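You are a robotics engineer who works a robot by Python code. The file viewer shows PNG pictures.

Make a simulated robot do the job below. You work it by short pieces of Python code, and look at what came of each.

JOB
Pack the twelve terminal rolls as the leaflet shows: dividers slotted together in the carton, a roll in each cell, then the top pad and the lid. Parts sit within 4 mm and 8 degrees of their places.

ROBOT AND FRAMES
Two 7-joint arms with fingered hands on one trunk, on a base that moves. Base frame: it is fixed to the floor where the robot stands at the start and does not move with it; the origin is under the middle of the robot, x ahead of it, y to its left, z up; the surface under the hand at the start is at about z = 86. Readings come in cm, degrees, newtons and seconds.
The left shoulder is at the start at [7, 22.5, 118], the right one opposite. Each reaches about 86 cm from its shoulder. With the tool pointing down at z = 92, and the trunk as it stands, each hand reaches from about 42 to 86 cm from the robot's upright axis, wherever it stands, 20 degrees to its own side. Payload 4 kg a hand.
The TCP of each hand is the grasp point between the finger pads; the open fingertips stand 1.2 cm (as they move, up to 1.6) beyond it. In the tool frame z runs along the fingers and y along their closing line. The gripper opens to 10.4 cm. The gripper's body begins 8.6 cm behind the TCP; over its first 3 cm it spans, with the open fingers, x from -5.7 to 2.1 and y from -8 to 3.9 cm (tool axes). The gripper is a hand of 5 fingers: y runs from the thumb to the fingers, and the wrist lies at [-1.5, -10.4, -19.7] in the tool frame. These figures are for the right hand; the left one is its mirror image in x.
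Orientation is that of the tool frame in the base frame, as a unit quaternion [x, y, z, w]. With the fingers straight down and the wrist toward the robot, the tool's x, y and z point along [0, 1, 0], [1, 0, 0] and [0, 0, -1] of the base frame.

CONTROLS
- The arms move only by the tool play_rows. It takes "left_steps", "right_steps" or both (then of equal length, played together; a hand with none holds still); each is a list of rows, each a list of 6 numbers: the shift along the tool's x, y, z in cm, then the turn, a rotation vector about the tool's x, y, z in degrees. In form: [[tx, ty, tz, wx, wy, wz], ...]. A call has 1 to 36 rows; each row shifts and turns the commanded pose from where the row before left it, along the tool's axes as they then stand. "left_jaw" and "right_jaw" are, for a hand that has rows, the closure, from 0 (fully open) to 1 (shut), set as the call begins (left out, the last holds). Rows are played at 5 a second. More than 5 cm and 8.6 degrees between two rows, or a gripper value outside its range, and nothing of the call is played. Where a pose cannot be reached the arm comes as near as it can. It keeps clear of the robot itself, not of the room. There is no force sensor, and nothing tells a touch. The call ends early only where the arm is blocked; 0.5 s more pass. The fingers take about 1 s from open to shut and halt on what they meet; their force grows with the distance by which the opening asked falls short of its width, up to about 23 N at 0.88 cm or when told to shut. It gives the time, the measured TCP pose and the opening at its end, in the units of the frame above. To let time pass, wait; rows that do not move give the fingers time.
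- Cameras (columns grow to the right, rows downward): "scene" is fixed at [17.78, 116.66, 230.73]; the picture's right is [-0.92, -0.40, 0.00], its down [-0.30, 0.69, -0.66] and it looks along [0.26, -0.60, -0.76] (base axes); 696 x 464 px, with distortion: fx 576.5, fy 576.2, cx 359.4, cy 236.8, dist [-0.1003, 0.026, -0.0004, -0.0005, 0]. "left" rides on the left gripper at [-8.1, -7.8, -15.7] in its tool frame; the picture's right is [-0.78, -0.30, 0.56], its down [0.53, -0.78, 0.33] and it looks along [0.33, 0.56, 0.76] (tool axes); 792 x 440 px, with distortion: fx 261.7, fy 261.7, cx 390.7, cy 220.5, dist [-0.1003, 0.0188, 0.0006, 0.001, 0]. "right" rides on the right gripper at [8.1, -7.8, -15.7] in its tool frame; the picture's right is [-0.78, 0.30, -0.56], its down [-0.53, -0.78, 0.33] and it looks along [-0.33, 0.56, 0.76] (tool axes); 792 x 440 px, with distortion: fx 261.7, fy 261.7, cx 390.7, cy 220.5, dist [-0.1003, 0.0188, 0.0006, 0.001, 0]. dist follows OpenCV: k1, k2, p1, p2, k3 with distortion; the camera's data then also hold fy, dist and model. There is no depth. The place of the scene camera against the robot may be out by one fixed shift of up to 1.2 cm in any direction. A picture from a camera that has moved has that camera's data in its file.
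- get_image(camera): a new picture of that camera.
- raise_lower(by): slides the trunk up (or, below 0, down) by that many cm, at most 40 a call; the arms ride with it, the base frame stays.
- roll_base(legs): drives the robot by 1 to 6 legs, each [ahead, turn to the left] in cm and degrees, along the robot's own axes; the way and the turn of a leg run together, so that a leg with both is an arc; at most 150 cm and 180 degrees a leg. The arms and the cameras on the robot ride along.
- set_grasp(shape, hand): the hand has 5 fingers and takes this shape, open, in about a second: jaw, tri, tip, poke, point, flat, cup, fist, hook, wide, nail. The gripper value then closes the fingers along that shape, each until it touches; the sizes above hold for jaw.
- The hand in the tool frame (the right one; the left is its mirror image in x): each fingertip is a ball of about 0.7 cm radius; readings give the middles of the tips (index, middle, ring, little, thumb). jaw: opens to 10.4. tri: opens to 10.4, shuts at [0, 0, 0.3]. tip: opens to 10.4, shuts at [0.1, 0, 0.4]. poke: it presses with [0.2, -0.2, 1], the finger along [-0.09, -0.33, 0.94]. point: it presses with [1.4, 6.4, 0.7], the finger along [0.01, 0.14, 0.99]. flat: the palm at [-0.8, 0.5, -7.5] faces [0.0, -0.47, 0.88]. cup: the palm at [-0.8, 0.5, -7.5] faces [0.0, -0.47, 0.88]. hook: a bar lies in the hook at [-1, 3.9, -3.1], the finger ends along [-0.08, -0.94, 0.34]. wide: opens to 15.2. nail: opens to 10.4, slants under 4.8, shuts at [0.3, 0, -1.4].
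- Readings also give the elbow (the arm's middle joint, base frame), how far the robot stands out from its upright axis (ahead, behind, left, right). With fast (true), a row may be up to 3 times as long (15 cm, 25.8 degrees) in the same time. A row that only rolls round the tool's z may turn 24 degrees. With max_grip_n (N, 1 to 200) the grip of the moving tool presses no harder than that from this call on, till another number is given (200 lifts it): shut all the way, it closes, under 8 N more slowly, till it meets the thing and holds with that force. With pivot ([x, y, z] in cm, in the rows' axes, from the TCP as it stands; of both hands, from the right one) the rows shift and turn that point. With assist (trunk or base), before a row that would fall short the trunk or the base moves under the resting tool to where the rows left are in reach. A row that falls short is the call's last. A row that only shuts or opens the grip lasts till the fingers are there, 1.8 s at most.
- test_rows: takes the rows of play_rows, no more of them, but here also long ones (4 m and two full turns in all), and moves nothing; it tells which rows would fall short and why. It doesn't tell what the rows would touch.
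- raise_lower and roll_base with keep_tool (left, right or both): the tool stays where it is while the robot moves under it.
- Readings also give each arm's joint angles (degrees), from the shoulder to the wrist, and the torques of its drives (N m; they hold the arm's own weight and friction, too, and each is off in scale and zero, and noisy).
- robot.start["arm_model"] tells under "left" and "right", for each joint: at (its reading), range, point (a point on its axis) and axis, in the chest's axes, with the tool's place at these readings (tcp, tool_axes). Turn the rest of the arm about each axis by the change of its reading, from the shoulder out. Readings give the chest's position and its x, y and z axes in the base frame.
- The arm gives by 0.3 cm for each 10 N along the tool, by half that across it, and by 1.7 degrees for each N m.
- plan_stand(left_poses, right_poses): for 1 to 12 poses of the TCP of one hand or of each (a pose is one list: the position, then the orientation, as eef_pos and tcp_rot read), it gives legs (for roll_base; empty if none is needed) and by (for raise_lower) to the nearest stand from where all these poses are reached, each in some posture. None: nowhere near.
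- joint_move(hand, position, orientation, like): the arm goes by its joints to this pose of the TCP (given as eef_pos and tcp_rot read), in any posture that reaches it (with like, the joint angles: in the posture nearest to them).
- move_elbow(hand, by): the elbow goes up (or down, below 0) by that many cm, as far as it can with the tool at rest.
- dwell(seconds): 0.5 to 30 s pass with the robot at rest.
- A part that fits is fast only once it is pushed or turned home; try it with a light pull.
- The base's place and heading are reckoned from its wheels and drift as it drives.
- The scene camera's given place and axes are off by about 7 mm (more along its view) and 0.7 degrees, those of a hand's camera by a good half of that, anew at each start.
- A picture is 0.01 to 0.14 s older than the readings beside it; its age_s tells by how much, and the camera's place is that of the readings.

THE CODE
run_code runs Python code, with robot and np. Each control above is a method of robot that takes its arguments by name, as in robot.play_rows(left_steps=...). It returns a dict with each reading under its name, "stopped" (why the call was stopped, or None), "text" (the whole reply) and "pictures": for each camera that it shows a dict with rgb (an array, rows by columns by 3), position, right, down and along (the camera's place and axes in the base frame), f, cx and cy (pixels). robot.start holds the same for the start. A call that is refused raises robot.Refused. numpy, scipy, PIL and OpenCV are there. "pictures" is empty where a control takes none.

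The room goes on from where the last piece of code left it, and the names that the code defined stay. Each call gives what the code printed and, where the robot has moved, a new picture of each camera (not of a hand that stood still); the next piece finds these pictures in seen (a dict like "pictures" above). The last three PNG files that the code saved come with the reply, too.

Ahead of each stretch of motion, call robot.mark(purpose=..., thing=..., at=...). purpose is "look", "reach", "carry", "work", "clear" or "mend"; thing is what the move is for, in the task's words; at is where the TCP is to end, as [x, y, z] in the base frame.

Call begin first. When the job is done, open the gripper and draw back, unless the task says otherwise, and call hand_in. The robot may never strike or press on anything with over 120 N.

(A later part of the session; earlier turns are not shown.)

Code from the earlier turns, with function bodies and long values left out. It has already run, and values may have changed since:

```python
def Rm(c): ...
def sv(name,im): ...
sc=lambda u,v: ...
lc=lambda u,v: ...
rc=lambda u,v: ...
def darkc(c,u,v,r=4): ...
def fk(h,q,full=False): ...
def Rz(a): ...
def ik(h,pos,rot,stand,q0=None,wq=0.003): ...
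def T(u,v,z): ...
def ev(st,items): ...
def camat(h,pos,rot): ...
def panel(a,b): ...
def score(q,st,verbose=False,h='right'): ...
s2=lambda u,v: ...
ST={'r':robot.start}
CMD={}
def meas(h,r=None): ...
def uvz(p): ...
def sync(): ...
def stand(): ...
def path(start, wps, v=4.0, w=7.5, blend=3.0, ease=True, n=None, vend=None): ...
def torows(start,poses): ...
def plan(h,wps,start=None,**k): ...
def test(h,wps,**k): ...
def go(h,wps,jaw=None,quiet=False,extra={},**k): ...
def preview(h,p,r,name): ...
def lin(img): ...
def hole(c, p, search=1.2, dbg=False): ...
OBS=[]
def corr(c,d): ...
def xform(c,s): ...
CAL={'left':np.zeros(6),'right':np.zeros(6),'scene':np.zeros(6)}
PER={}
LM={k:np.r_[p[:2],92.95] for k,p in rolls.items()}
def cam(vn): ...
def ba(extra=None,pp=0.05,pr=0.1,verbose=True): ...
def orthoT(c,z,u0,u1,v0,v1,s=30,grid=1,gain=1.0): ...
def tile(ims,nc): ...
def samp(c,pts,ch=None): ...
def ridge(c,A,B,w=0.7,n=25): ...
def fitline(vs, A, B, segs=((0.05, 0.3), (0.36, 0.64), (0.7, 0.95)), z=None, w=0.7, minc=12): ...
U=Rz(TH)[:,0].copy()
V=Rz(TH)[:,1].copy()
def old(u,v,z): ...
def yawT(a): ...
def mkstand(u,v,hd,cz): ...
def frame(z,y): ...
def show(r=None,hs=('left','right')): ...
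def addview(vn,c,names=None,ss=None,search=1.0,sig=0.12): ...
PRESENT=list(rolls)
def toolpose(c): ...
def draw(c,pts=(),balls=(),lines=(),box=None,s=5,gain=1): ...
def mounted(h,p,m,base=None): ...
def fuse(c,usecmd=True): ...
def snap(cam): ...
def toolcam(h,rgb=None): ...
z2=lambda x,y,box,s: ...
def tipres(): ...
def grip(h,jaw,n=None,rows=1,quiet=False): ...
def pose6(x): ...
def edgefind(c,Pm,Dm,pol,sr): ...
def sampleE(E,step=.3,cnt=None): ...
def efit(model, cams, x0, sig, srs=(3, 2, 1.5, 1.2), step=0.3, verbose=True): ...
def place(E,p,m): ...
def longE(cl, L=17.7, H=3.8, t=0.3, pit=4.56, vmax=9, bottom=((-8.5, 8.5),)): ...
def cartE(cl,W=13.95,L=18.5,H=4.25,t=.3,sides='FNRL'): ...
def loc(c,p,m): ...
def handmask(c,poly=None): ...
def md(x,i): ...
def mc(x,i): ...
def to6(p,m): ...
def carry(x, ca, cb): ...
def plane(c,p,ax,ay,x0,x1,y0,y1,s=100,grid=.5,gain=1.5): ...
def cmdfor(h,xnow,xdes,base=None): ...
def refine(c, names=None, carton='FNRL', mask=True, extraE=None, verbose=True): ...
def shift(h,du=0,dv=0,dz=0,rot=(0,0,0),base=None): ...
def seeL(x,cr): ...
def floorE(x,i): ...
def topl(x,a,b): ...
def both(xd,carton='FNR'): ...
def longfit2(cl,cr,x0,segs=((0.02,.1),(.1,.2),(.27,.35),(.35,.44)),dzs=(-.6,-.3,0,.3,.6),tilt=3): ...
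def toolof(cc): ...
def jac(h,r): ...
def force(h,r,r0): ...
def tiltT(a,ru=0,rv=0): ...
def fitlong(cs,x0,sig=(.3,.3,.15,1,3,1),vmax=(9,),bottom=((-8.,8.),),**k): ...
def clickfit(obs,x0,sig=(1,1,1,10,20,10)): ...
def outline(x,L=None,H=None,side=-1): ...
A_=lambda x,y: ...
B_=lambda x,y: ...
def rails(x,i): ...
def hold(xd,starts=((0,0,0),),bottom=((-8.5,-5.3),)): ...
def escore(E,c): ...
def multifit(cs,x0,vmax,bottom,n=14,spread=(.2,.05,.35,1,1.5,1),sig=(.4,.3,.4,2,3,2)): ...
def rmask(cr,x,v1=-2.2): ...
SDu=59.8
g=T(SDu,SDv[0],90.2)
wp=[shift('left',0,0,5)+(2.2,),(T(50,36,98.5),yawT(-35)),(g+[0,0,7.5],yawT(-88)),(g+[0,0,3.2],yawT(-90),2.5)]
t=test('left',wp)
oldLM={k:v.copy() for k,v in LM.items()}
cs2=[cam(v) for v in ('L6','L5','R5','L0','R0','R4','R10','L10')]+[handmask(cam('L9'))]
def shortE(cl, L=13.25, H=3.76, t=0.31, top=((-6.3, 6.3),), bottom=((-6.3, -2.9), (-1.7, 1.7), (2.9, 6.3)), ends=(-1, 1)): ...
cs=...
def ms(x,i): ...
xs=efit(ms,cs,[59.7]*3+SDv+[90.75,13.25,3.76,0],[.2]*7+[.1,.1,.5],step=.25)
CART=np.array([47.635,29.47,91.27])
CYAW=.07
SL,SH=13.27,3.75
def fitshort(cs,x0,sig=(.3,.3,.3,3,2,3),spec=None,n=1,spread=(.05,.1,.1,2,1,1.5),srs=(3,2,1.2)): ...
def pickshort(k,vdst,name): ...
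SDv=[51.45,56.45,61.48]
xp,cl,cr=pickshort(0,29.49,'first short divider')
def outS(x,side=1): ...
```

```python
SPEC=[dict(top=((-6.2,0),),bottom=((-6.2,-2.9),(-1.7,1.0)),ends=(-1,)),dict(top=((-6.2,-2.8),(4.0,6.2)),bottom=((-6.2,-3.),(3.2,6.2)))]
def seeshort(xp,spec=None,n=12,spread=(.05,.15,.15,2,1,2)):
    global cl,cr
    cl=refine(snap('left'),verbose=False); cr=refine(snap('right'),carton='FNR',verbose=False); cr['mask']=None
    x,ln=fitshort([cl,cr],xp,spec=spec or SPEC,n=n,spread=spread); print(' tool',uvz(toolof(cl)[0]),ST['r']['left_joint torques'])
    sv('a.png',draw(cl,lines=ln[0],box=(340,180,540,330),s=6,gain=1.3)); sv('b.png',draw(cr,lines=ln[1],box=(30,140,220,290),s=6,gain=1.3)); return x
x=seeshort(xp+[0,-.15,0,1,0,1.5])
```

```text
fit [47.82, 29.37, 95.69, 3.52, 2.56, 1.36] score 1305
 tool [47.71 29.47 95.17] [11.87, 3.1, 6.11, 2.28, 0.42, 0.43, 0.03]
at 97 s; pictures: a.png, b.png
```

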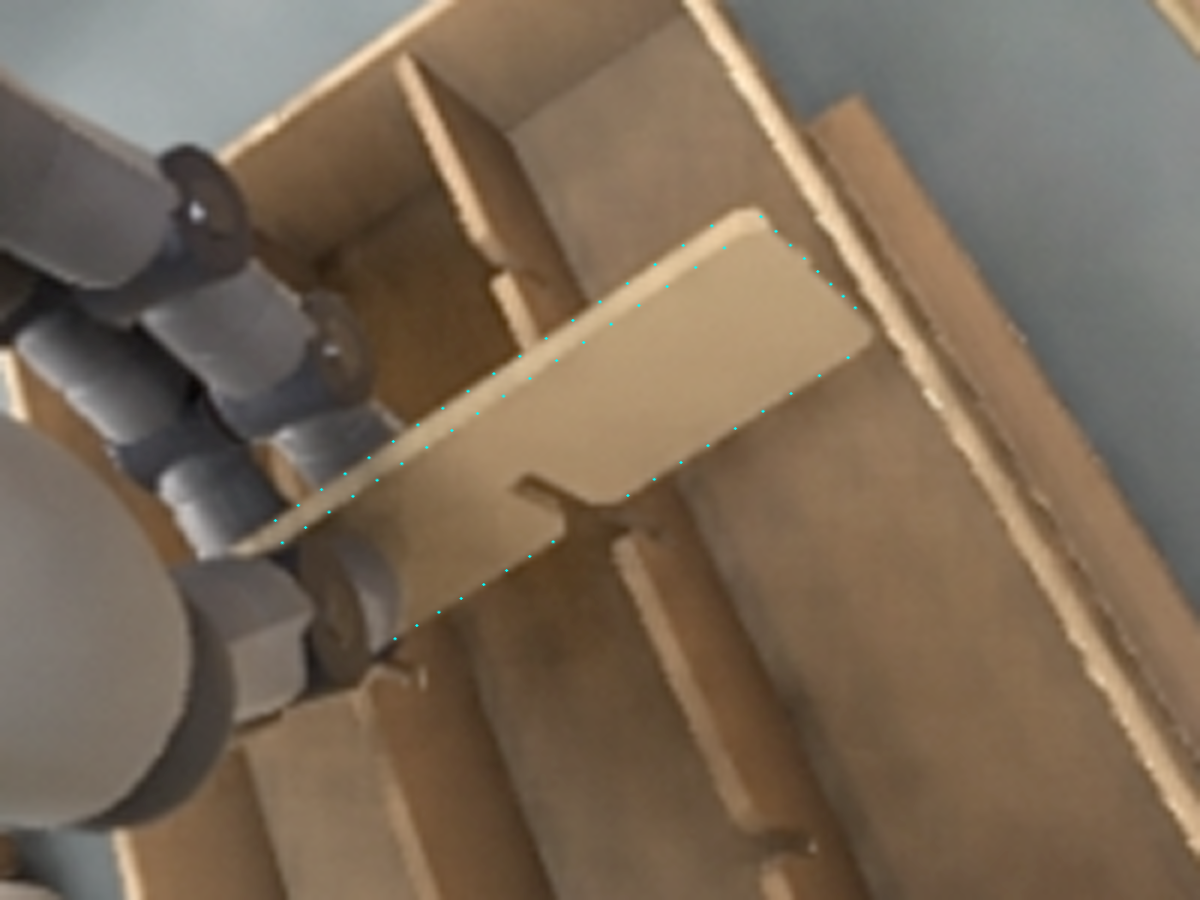

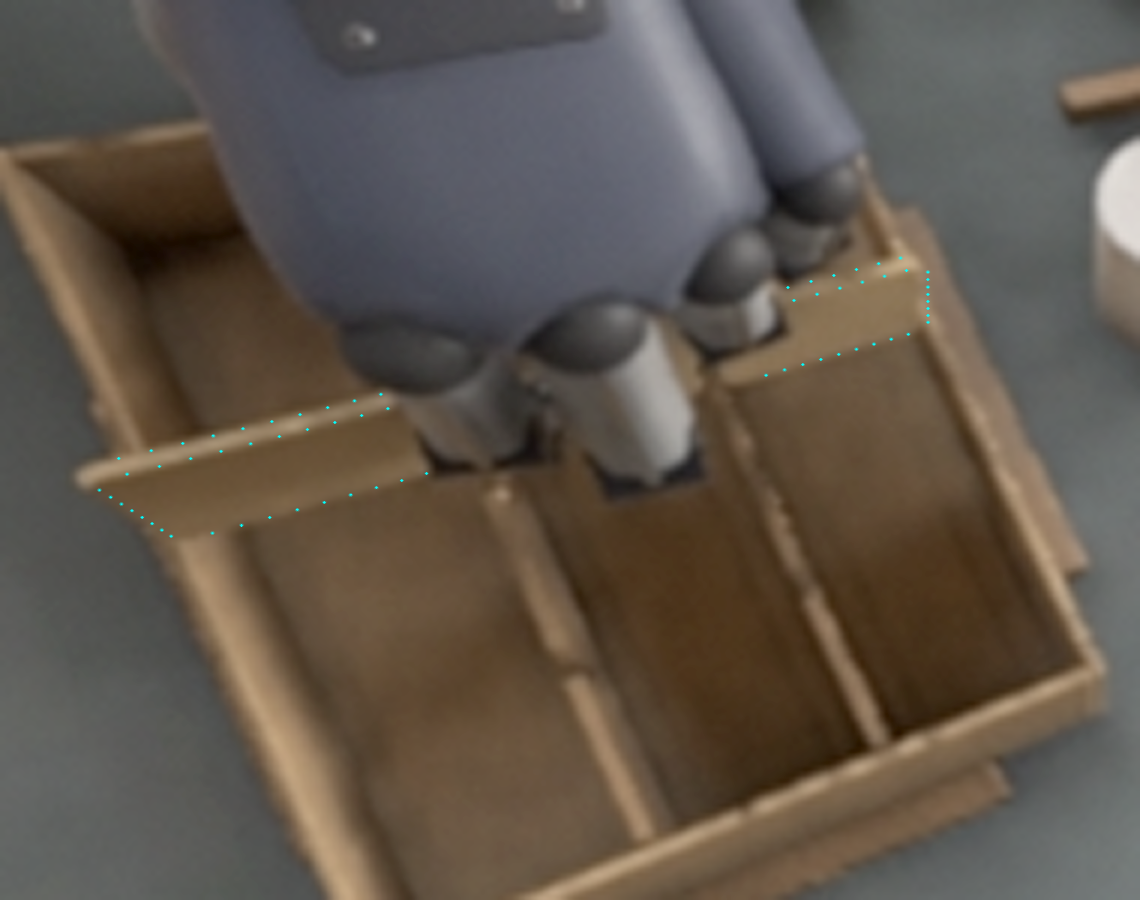

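```python
x2,ln2=fitshort([cl,cr],[47.68,29.4,95.72,3,0,1.2],sig=(.3,.3,.3,3,.05,3),spec=SPEC,n=6,spread=(.05,.1,.1,1,0,1))
x3,ln3=fitshort([cl,cr],x2,sig=(.3,.3,.3,3,2,3),spec=SPEC,n=1,srs=(1.5,1.2))
ims=[]
for xx in (x,x2):
    p,m=pose6(xx); ims.append(plane(cl,p+m[:,1]*.155,-m[:,0],m[:,2],-1,7.2,-4.2,.8,s=80)); 
for xx in (x,x2):
    p,m=pose6(xx); ims.append(plane(cr,p-m[:,1]*.155,m[:,0],m[:,2],-7.3,7.3,-4.3,.9,s=45,grid=1))
sv('a.png',tile(ims,2))
sv('b.png',tile([draw(cr,lines=l[1],box=(35,175,200,240),s=9,gain=1.3) for l in (ln2,ln3)],1))
```

```text
fit [47.73, 29.45, 95.9, 3.63, 0.01, 2.49] score 1052
 fit [47.76, 29.44, 95.86, 3.57, 0.59, 2.33] score 1099
at 97 s; pictures: a.png, b.png
```

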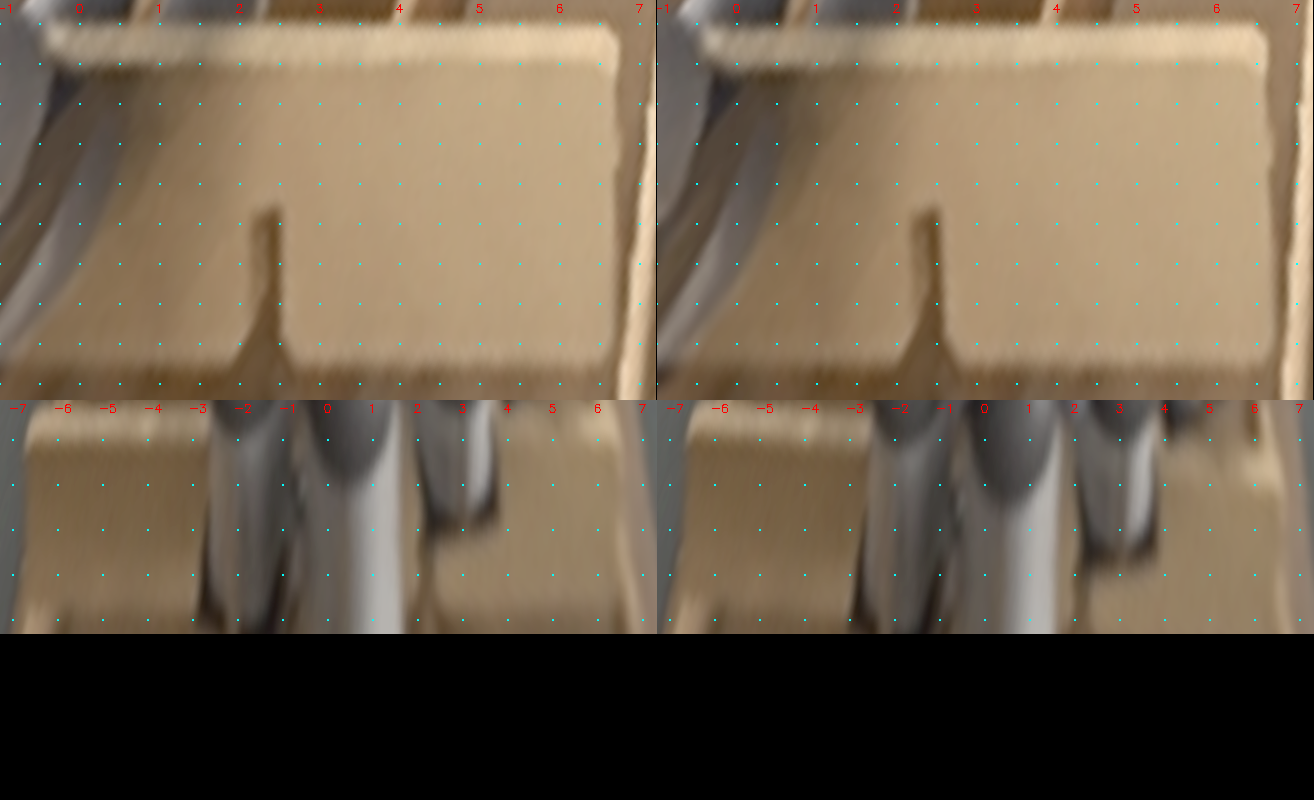

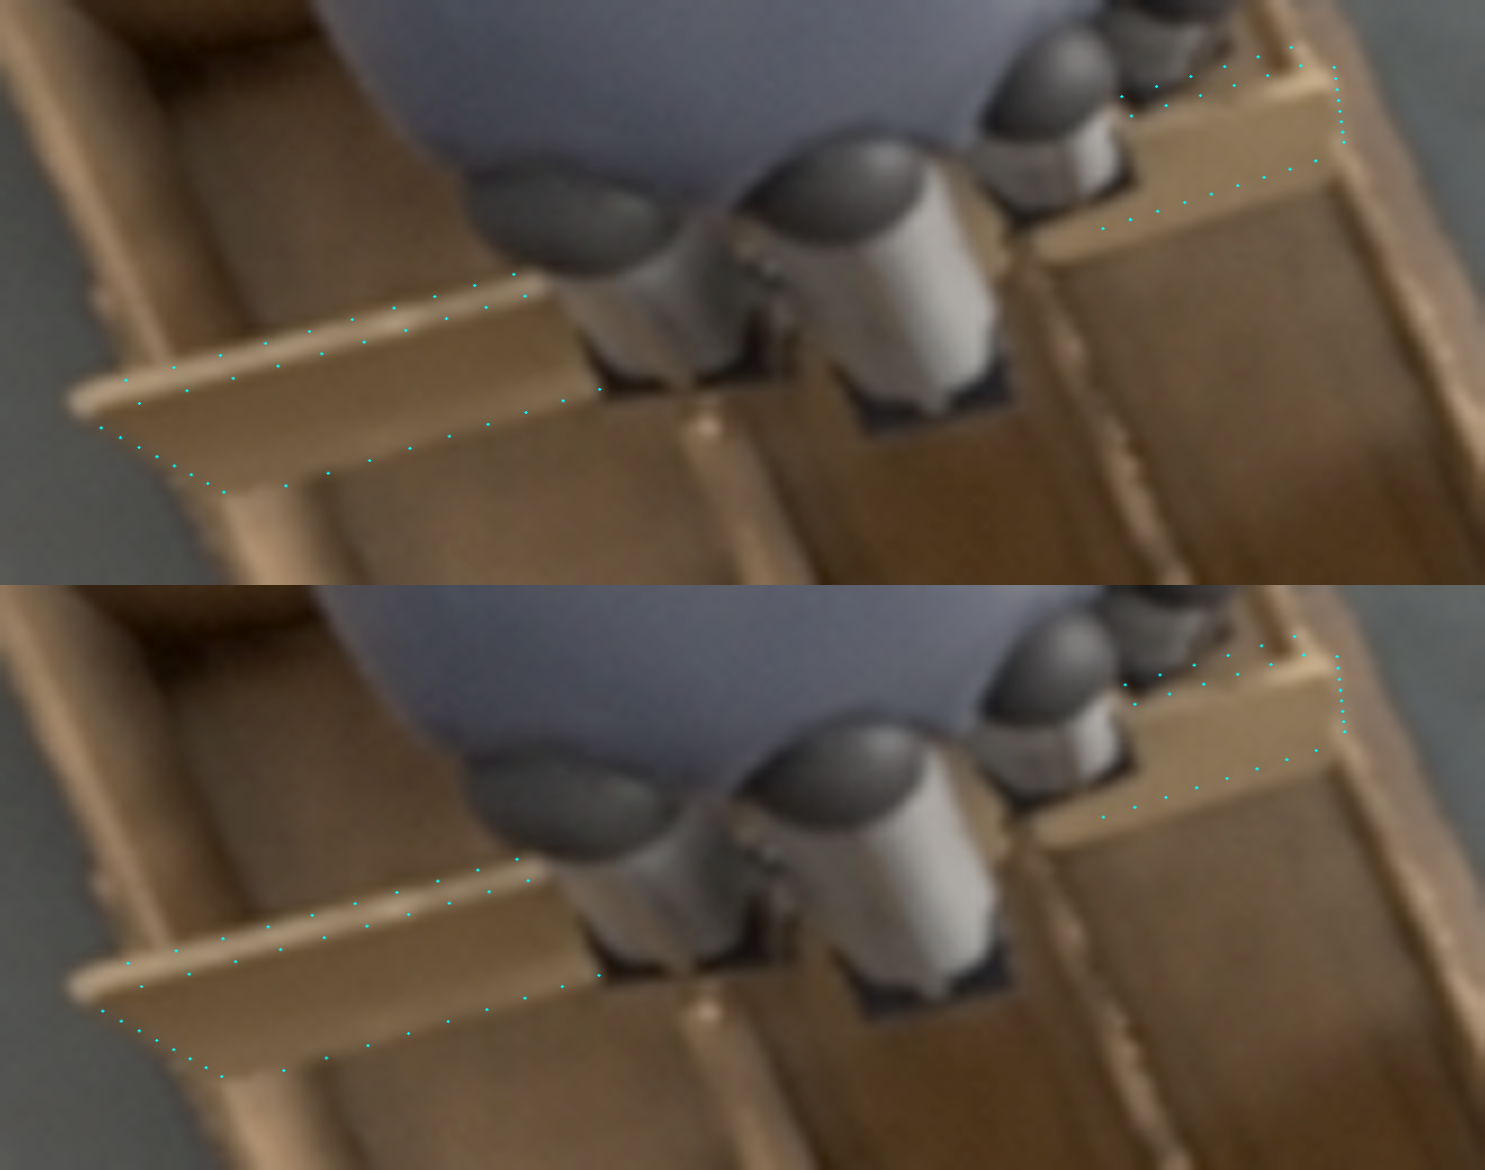

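```python
xn=x.copy(); xn[0]-=.05
xd=np.array([47.635,29.49,95.25,0,0,CYAW])
go('left',[cmdfor('left',xn,xd)],v=.5,w=2,quiet=True)
x=seeshort(xd,n=6,spread=(.05,.1,.1,1,1,1))
p,m=pose6(x); sv('c.png',plane(cl,p+m[:,1]*.155,-m[:,0],m[:,2],-1,7.5,-5,.8,s=100))
```

```text
fit [47.69, 29.48, 95.24, -0.0, -0.14, 0.12] score 1432
 tool [47.61 29.51 94.62] [11.13, 3.41, 6.27, 2.92, 0.59, 0.39, -0.04]
at 98 s; pictures: scene, left, a.png, b.png, c.png
```

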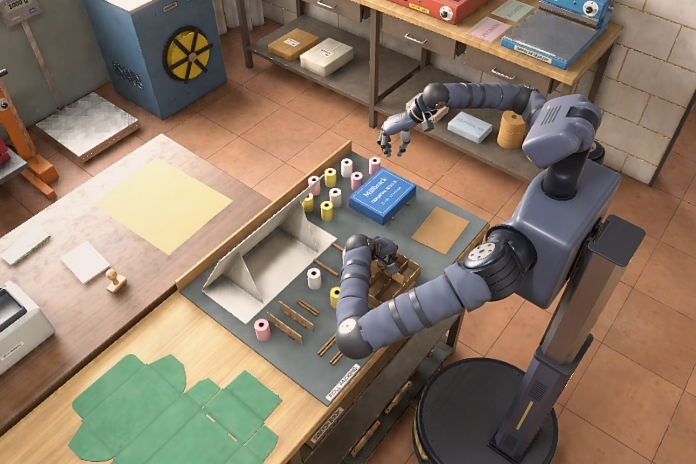

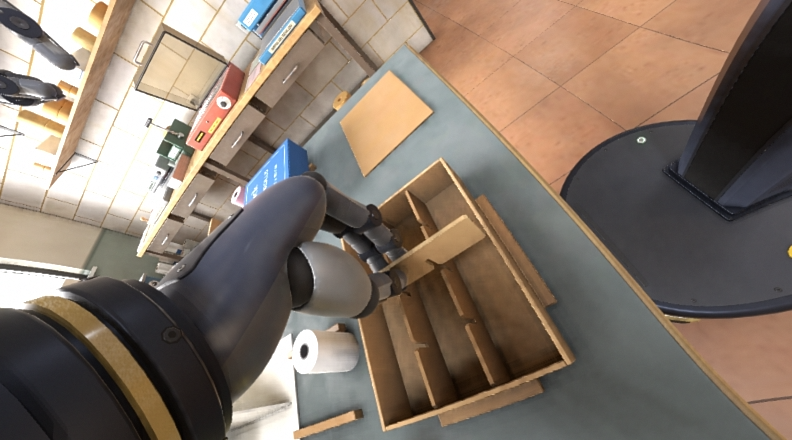

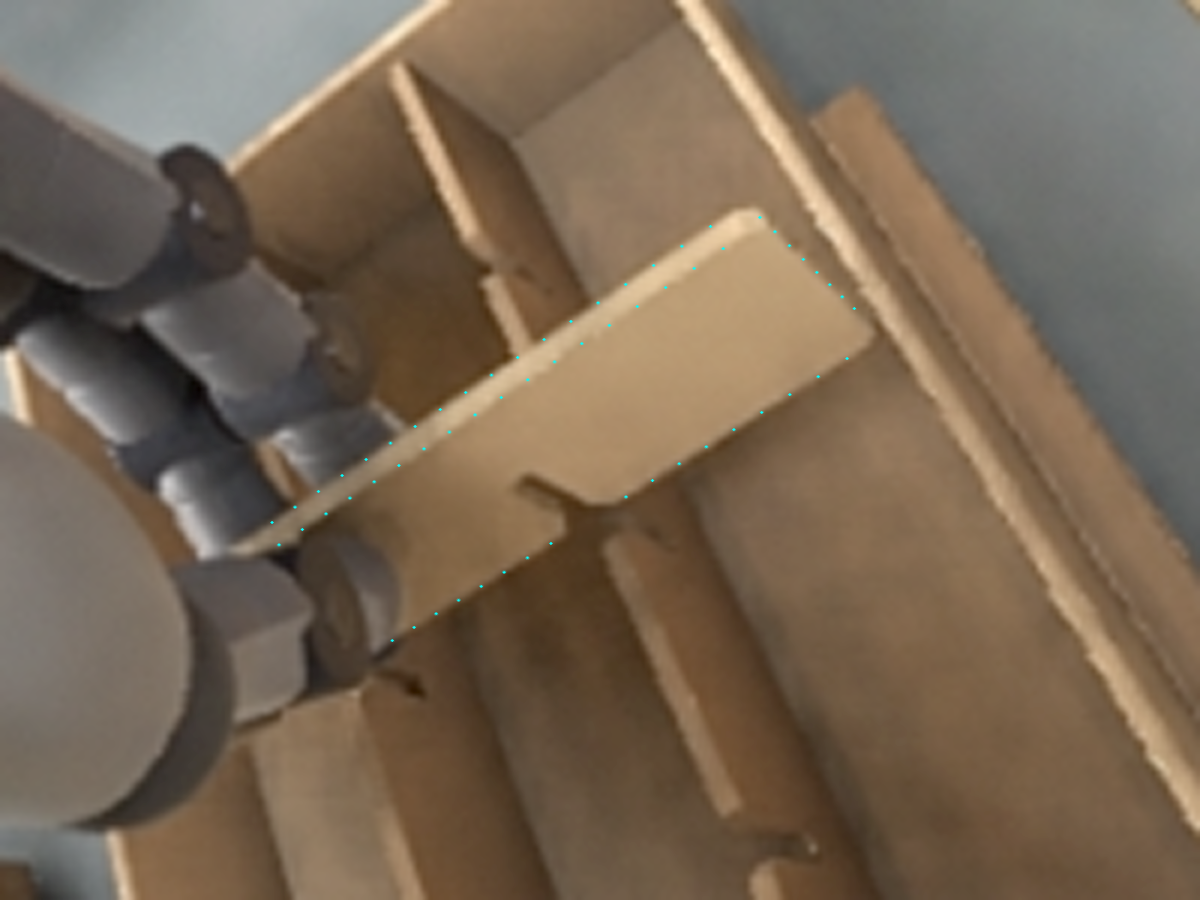

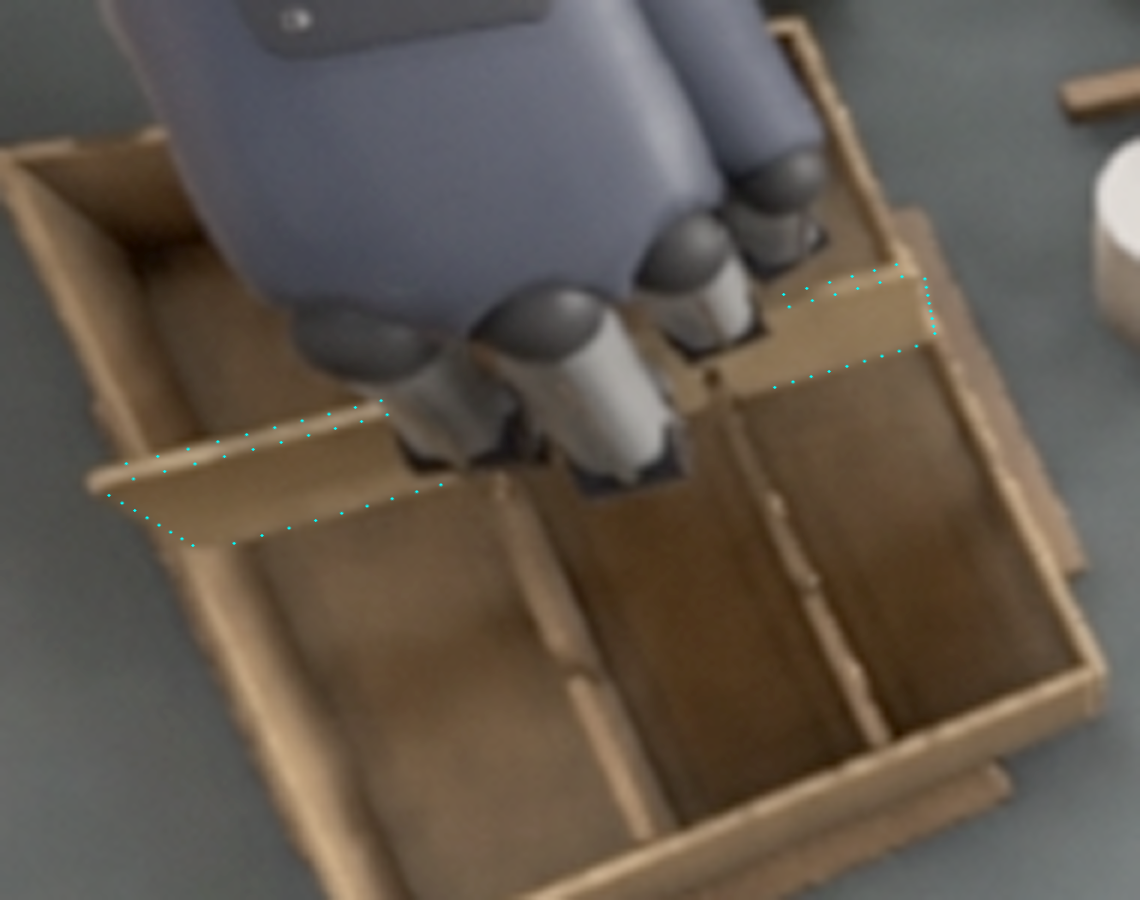

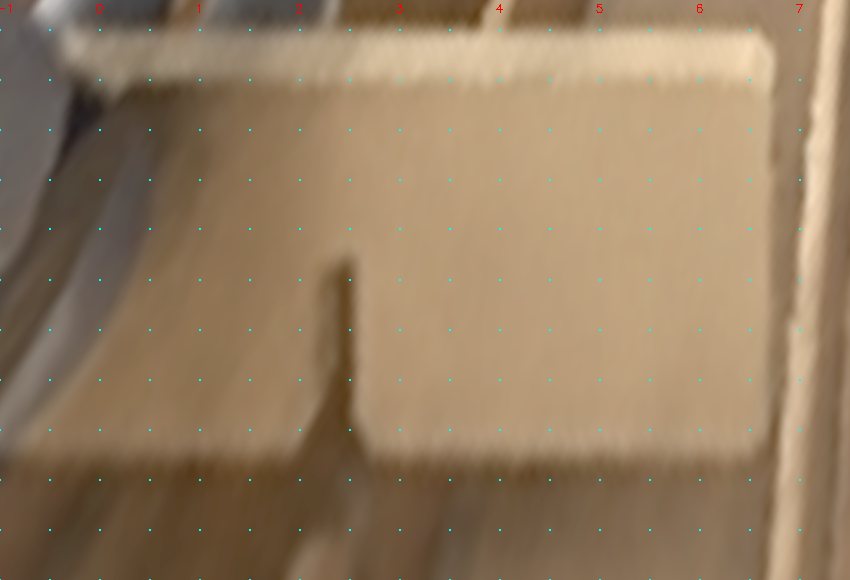

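```python
go('left',[shift('left',.01,0,-1.2)+(.45,),shift('left',.01,0,-4.15)+(.8,)],blend=0)
SPEC2=[dict(top=((-6.2,0),),bottom=((-6.,-3.3),),ends=()),dict(top=((-6.2,-2.8),(4.0,6.2)),bottom=((-5.5,-3.),(3.2,6.2)),ends=())]
x=seeshort([47.635,29.49,91.1,0,0,0],spec=SPEC2,n=10,spread=(0,.1,.4,1,1.5,1))
```

```text
t 100.2 stopped None base [9.15, 16.99, -15.0] chest [9.31, 17.12, 133.13]
  left uvz [47.55 29.46 90.42] err [ 0.01  0.08 -0.09] [-0.09 -0.08  0.14] w 0.0 q [ 46.  49. -75. 102.  88. -46. -53.] elb [ 29.  65. 117.]
   tips [[-0.85, 0.69, 0.39], [0.88, 0.63, 0.38], [2.51, -0.49, -6.51], [3.64, -0.65, -7.1], [0.03, -0.75, 0.35]]
 fit [47.63, 29.47, 91.11, 0.41, -0.18, 0.3] score 981
 tool [47.61 29.48 90.46] [11.09, 3.18, 5.69, 3.3, 0.44, 0.32, 0.03]
at 101 s; pictures: scene, left, a.png, b.png
```

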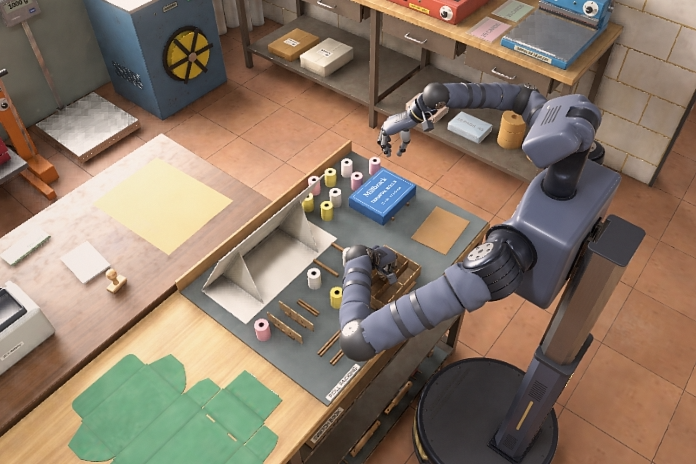

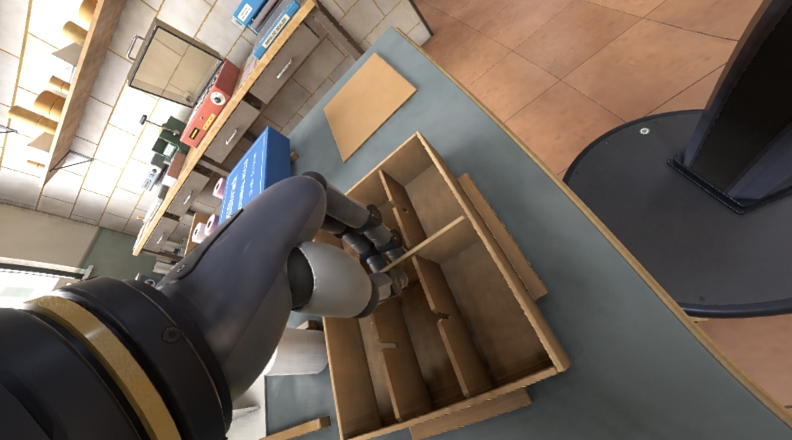

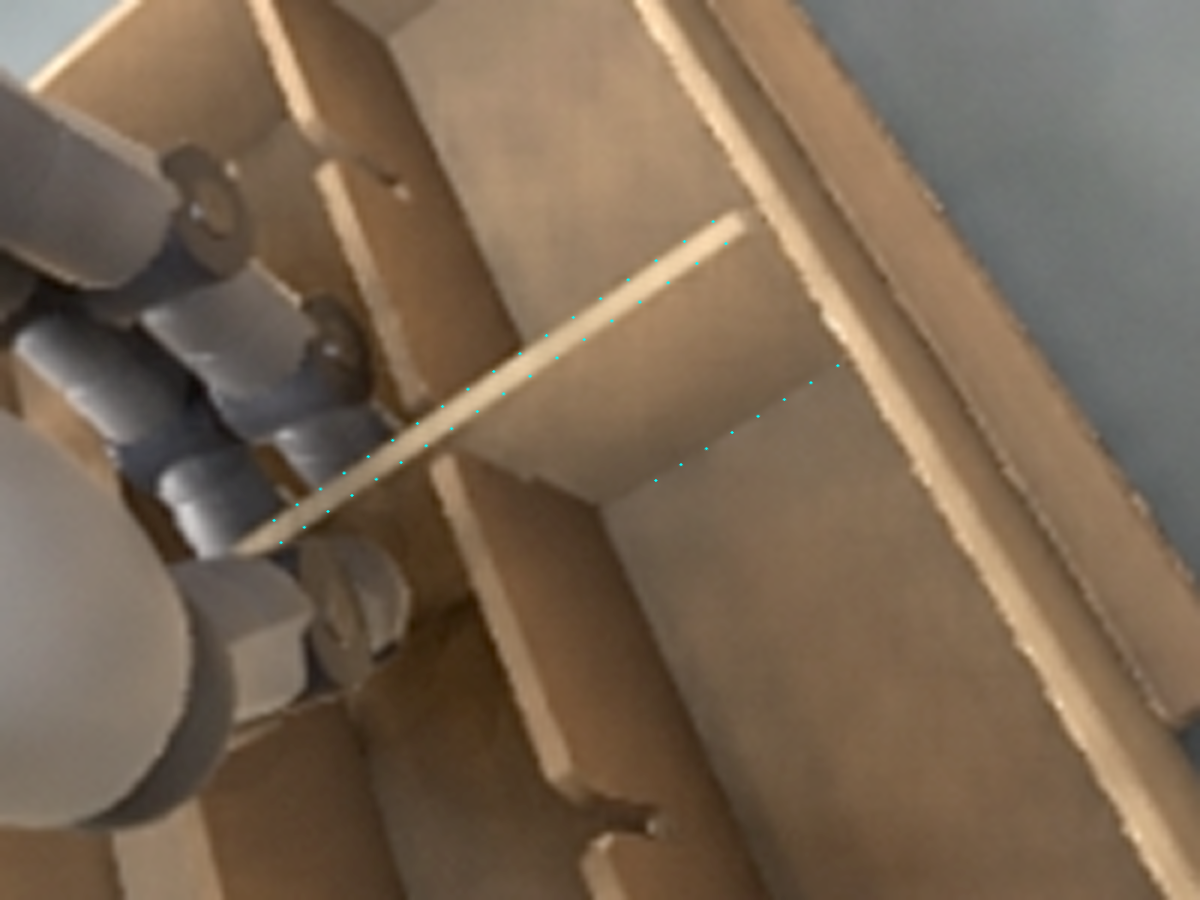

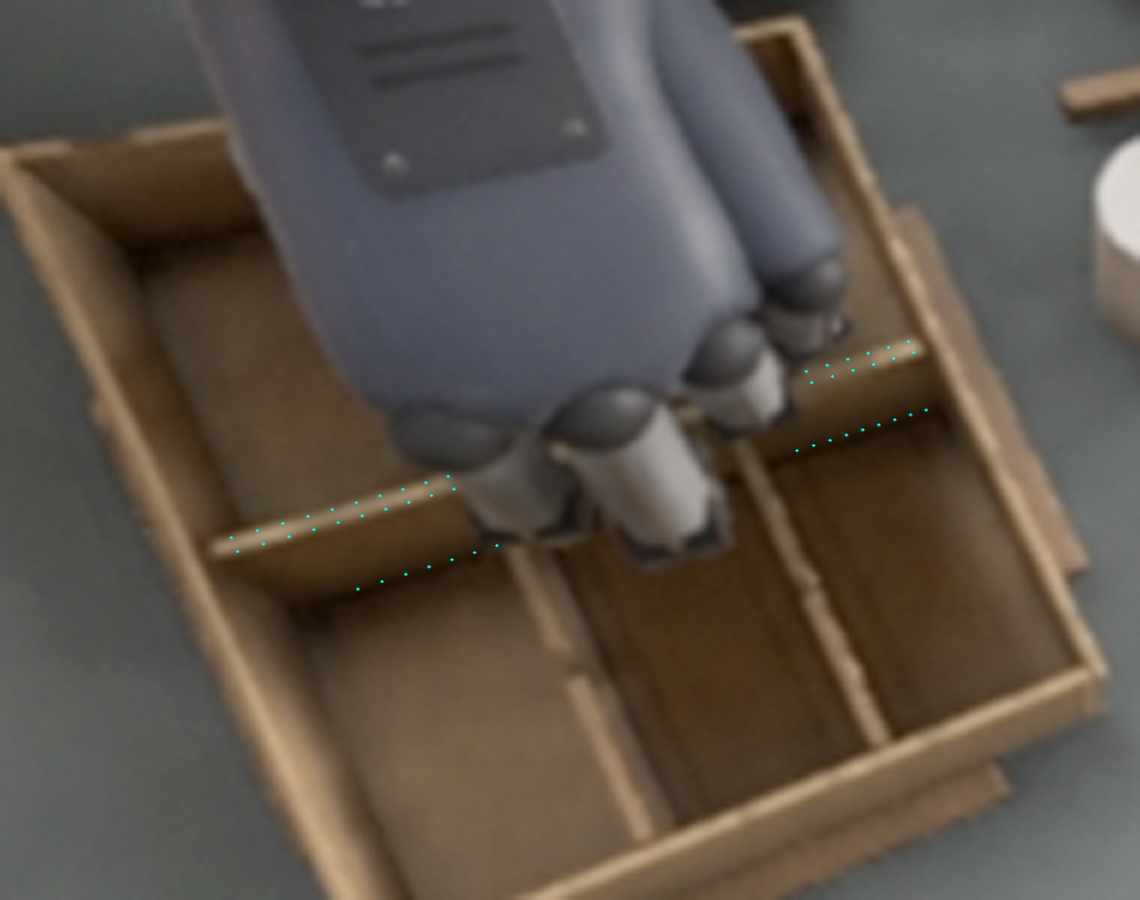

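```python
def nextshort(k,vdst,prev,name):
    go('left',[shift('left',0,0,-.15)],n=1,quiet=True)
    robot.mark(purpose='clear',thing=prev,at=shift('left',0,0,5)[0].tolist())
    grip('left',0.83,rows=1,quiet=True)
    g=T(59.57,SDv[k]-.2,90.3)
    robot.mark(purpose='reach',thing=name,at=g.tolist())
    go('left',[shift('left',0,0,7)+(2.5,),(g+[0,0,7],yawT(-90)),(g+[0,0,2.2],yawT(-90),2.5)],blend=3,quiet=True)
    c=refine(snap('left'),carton='',names=[n for n in ('Y1','W1','W2') if n in PRESENT],verbose=False); print('above',uvz(toolof(c)[0]-CMD['left'][0]))
    return pickshort(k,vdst,name)
xp,cl,cr=nextshort(1,24.93,'first short divider','second short divider')
x=seeshort(xp+[0.05,-.1,0,1.5,1,1.],n=16,spread=(.08,.15,.15,2,1.5,2))
p,m=pose6(x); sv('c.png',plane(cl,p+m[:,1]*.155,-m[:,0],m[:,2],-1,7.5,-5,.8,s=100))
```

```text
above [ 0.06  0.23 -0.14]
t 109.0 stopped None base [9.15, 16.99, -15.0] chest [9.3, 17.12, 133.16]
  left uvz [59.59 56.4  90.31] err [0.02 0.15 0.01] [ 0.01 -0.11 -0.21] w 0.01 q [  54.   48.  -66.   48.  113.  -77. -102.] elb [ 32.  64. 120.]
   tips [[-0.96, 0.74, 0.39], [0.8, 0.6, 0.46], [2.49, -0.7, -6.0], [3.59, -0.77, -6.64], [-0.03, -0.74, 0.3]]
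 fit [59.63, 56.39, 90.78, 0.93, -0.01, 0.84] score 546
tool [59.63 56.4  90.23]
t 112.6 stopped None base [9.15, 16.99, -15.0] chest [9.19, 17.21, 133.18]
  left uvz [47.65 24.67 95.16] err [ 0.02 -0.06  0.06] [ 0.01 -0.11 -0.21] w 0.01 q [ 54.  42. -77. 106.  82. -54. -35.] elb [ 33.  62. 118.]
   tips [[-0.96, 0.74, 0.39], [0.74, 0.59, 0.38], [2.54, -0.53, -6.59], [3.74, -0.46, -7.08], [-0.03, -0.74, 0.3]]
pred [47.65 24.65 95.73  0.94  0.11  0.79] tool [47.66 24.66 95.18]
 fit [47.64, 24.65, 95.78, 2.05, 1.75, 3.74] score 1466
 tool [47.66 24.66 95.18] [12.06, 1.61, 6.04, 2.78, 0.4, 0.5, -0.01]
at 113 s; pictures: scene, left, a.png, b.png, c.png
```

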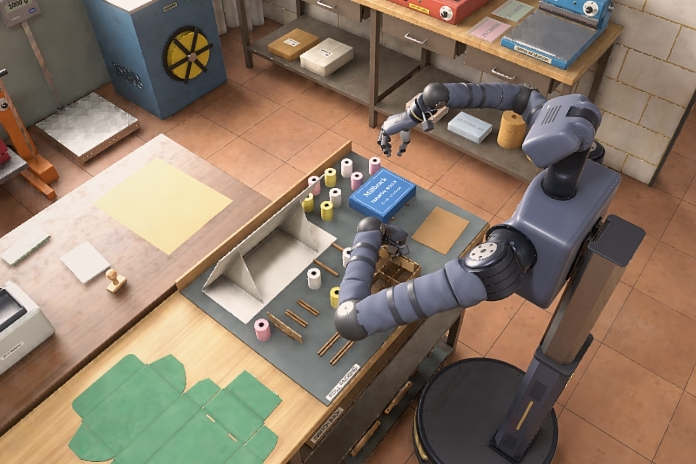

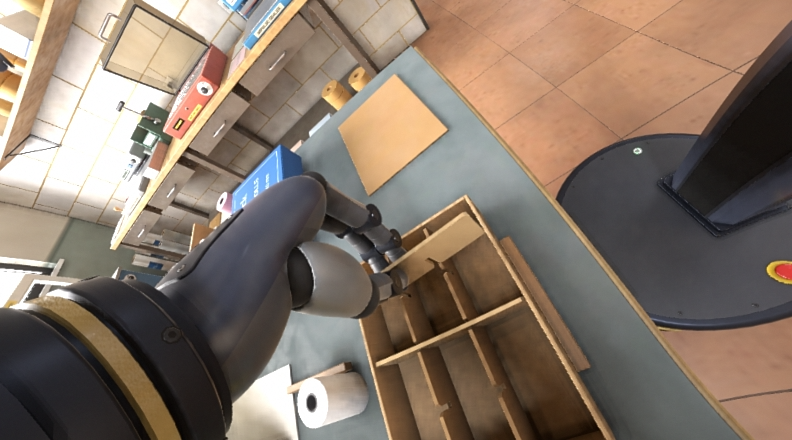

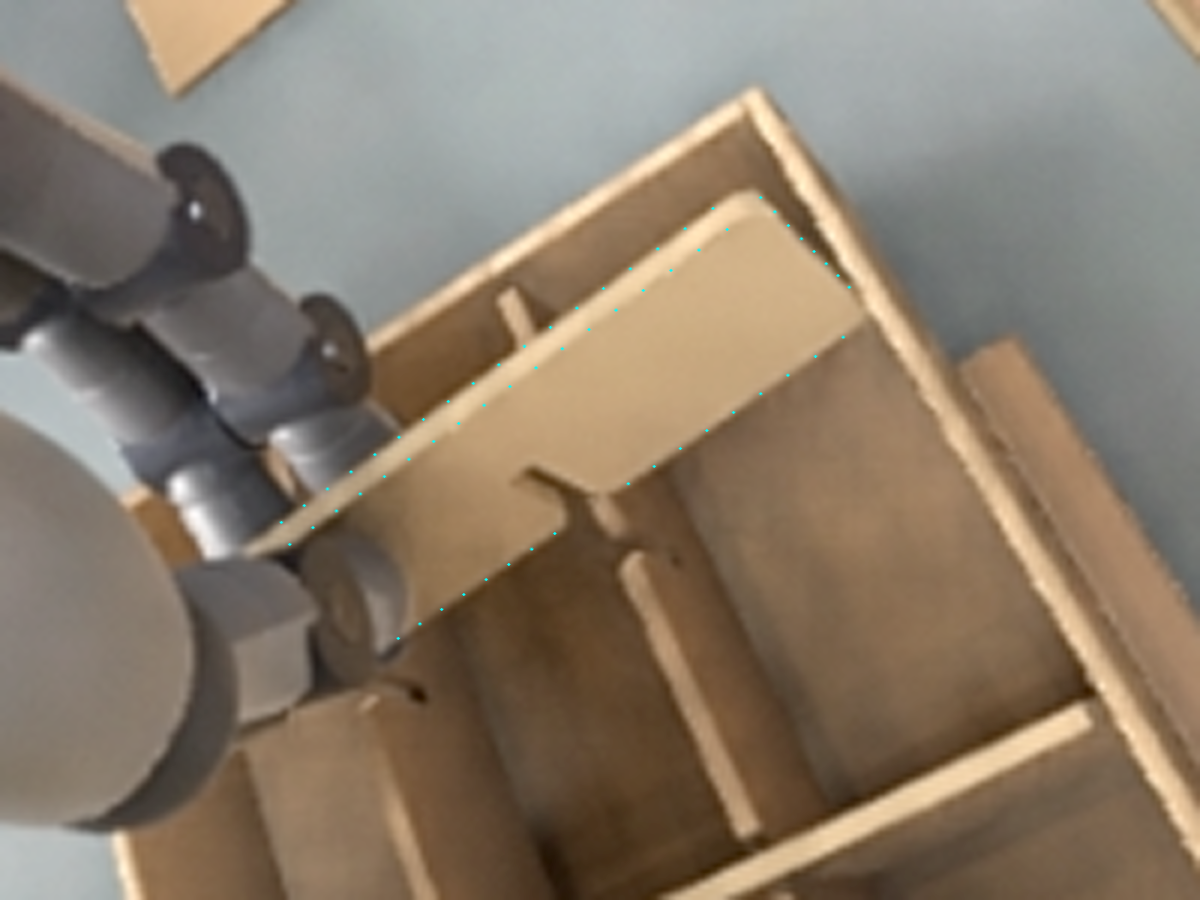

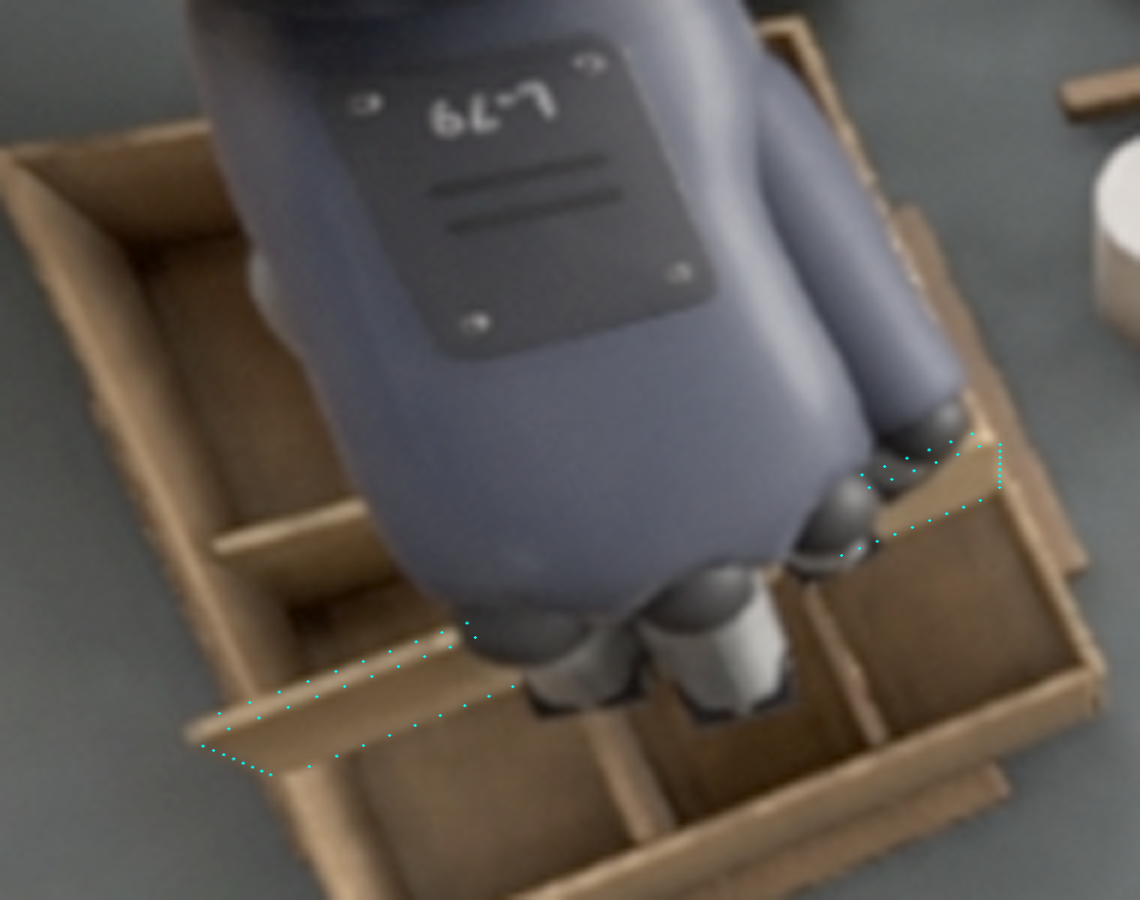

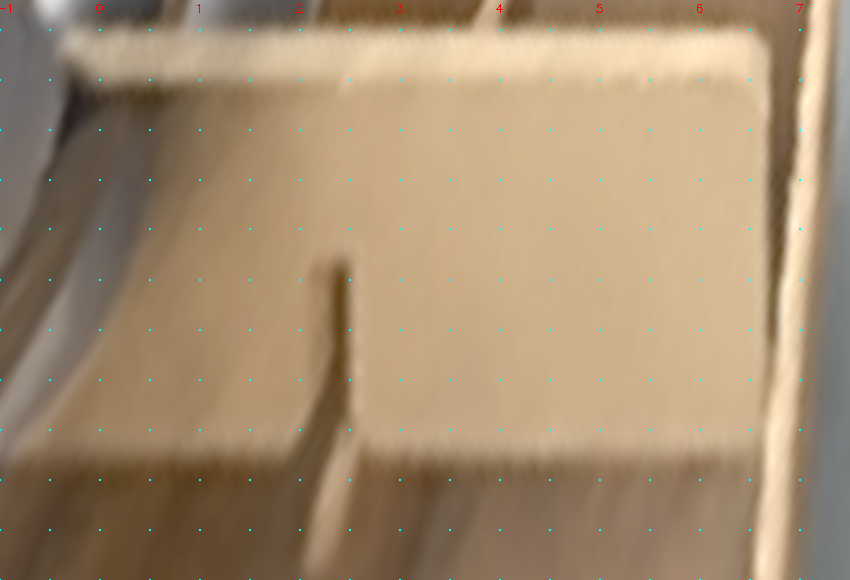

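```python
def square(x,v):
    xd=np.array([47.645,v,95.25,0,0,CYAW])
    go('left',[cmdfor('left',x,xd)],v=.5,w=2,quiet=True)
    x=seeshort(xd,n=6,spread=(.05,.1,.1,1,1,1))
    p,m=pose6(x); sv('c.png',tile([plane(cl,p+m[:,1]*.155,-m[:,0],m[:,2],-1,7.5,-5,.8,s=80),orthoT(cl,91.04,43,52,20,39,45,1,1.3),orthoT(cr,91.04,43,52,20,39,45,1,1.3)],1)); return x
x=square(x,24.93)
```

```text
fit [47.67, 25.08, 95.05, -0.27, -0.15, 0.53] score 1524
 tool [47.69 25.07 94.47] [12.68, 1.25, 6.43, 2.6, 0.52, 0.27, 0.01]
at 114 s; pictures: scene, left, a.png, b.png, c.png
```

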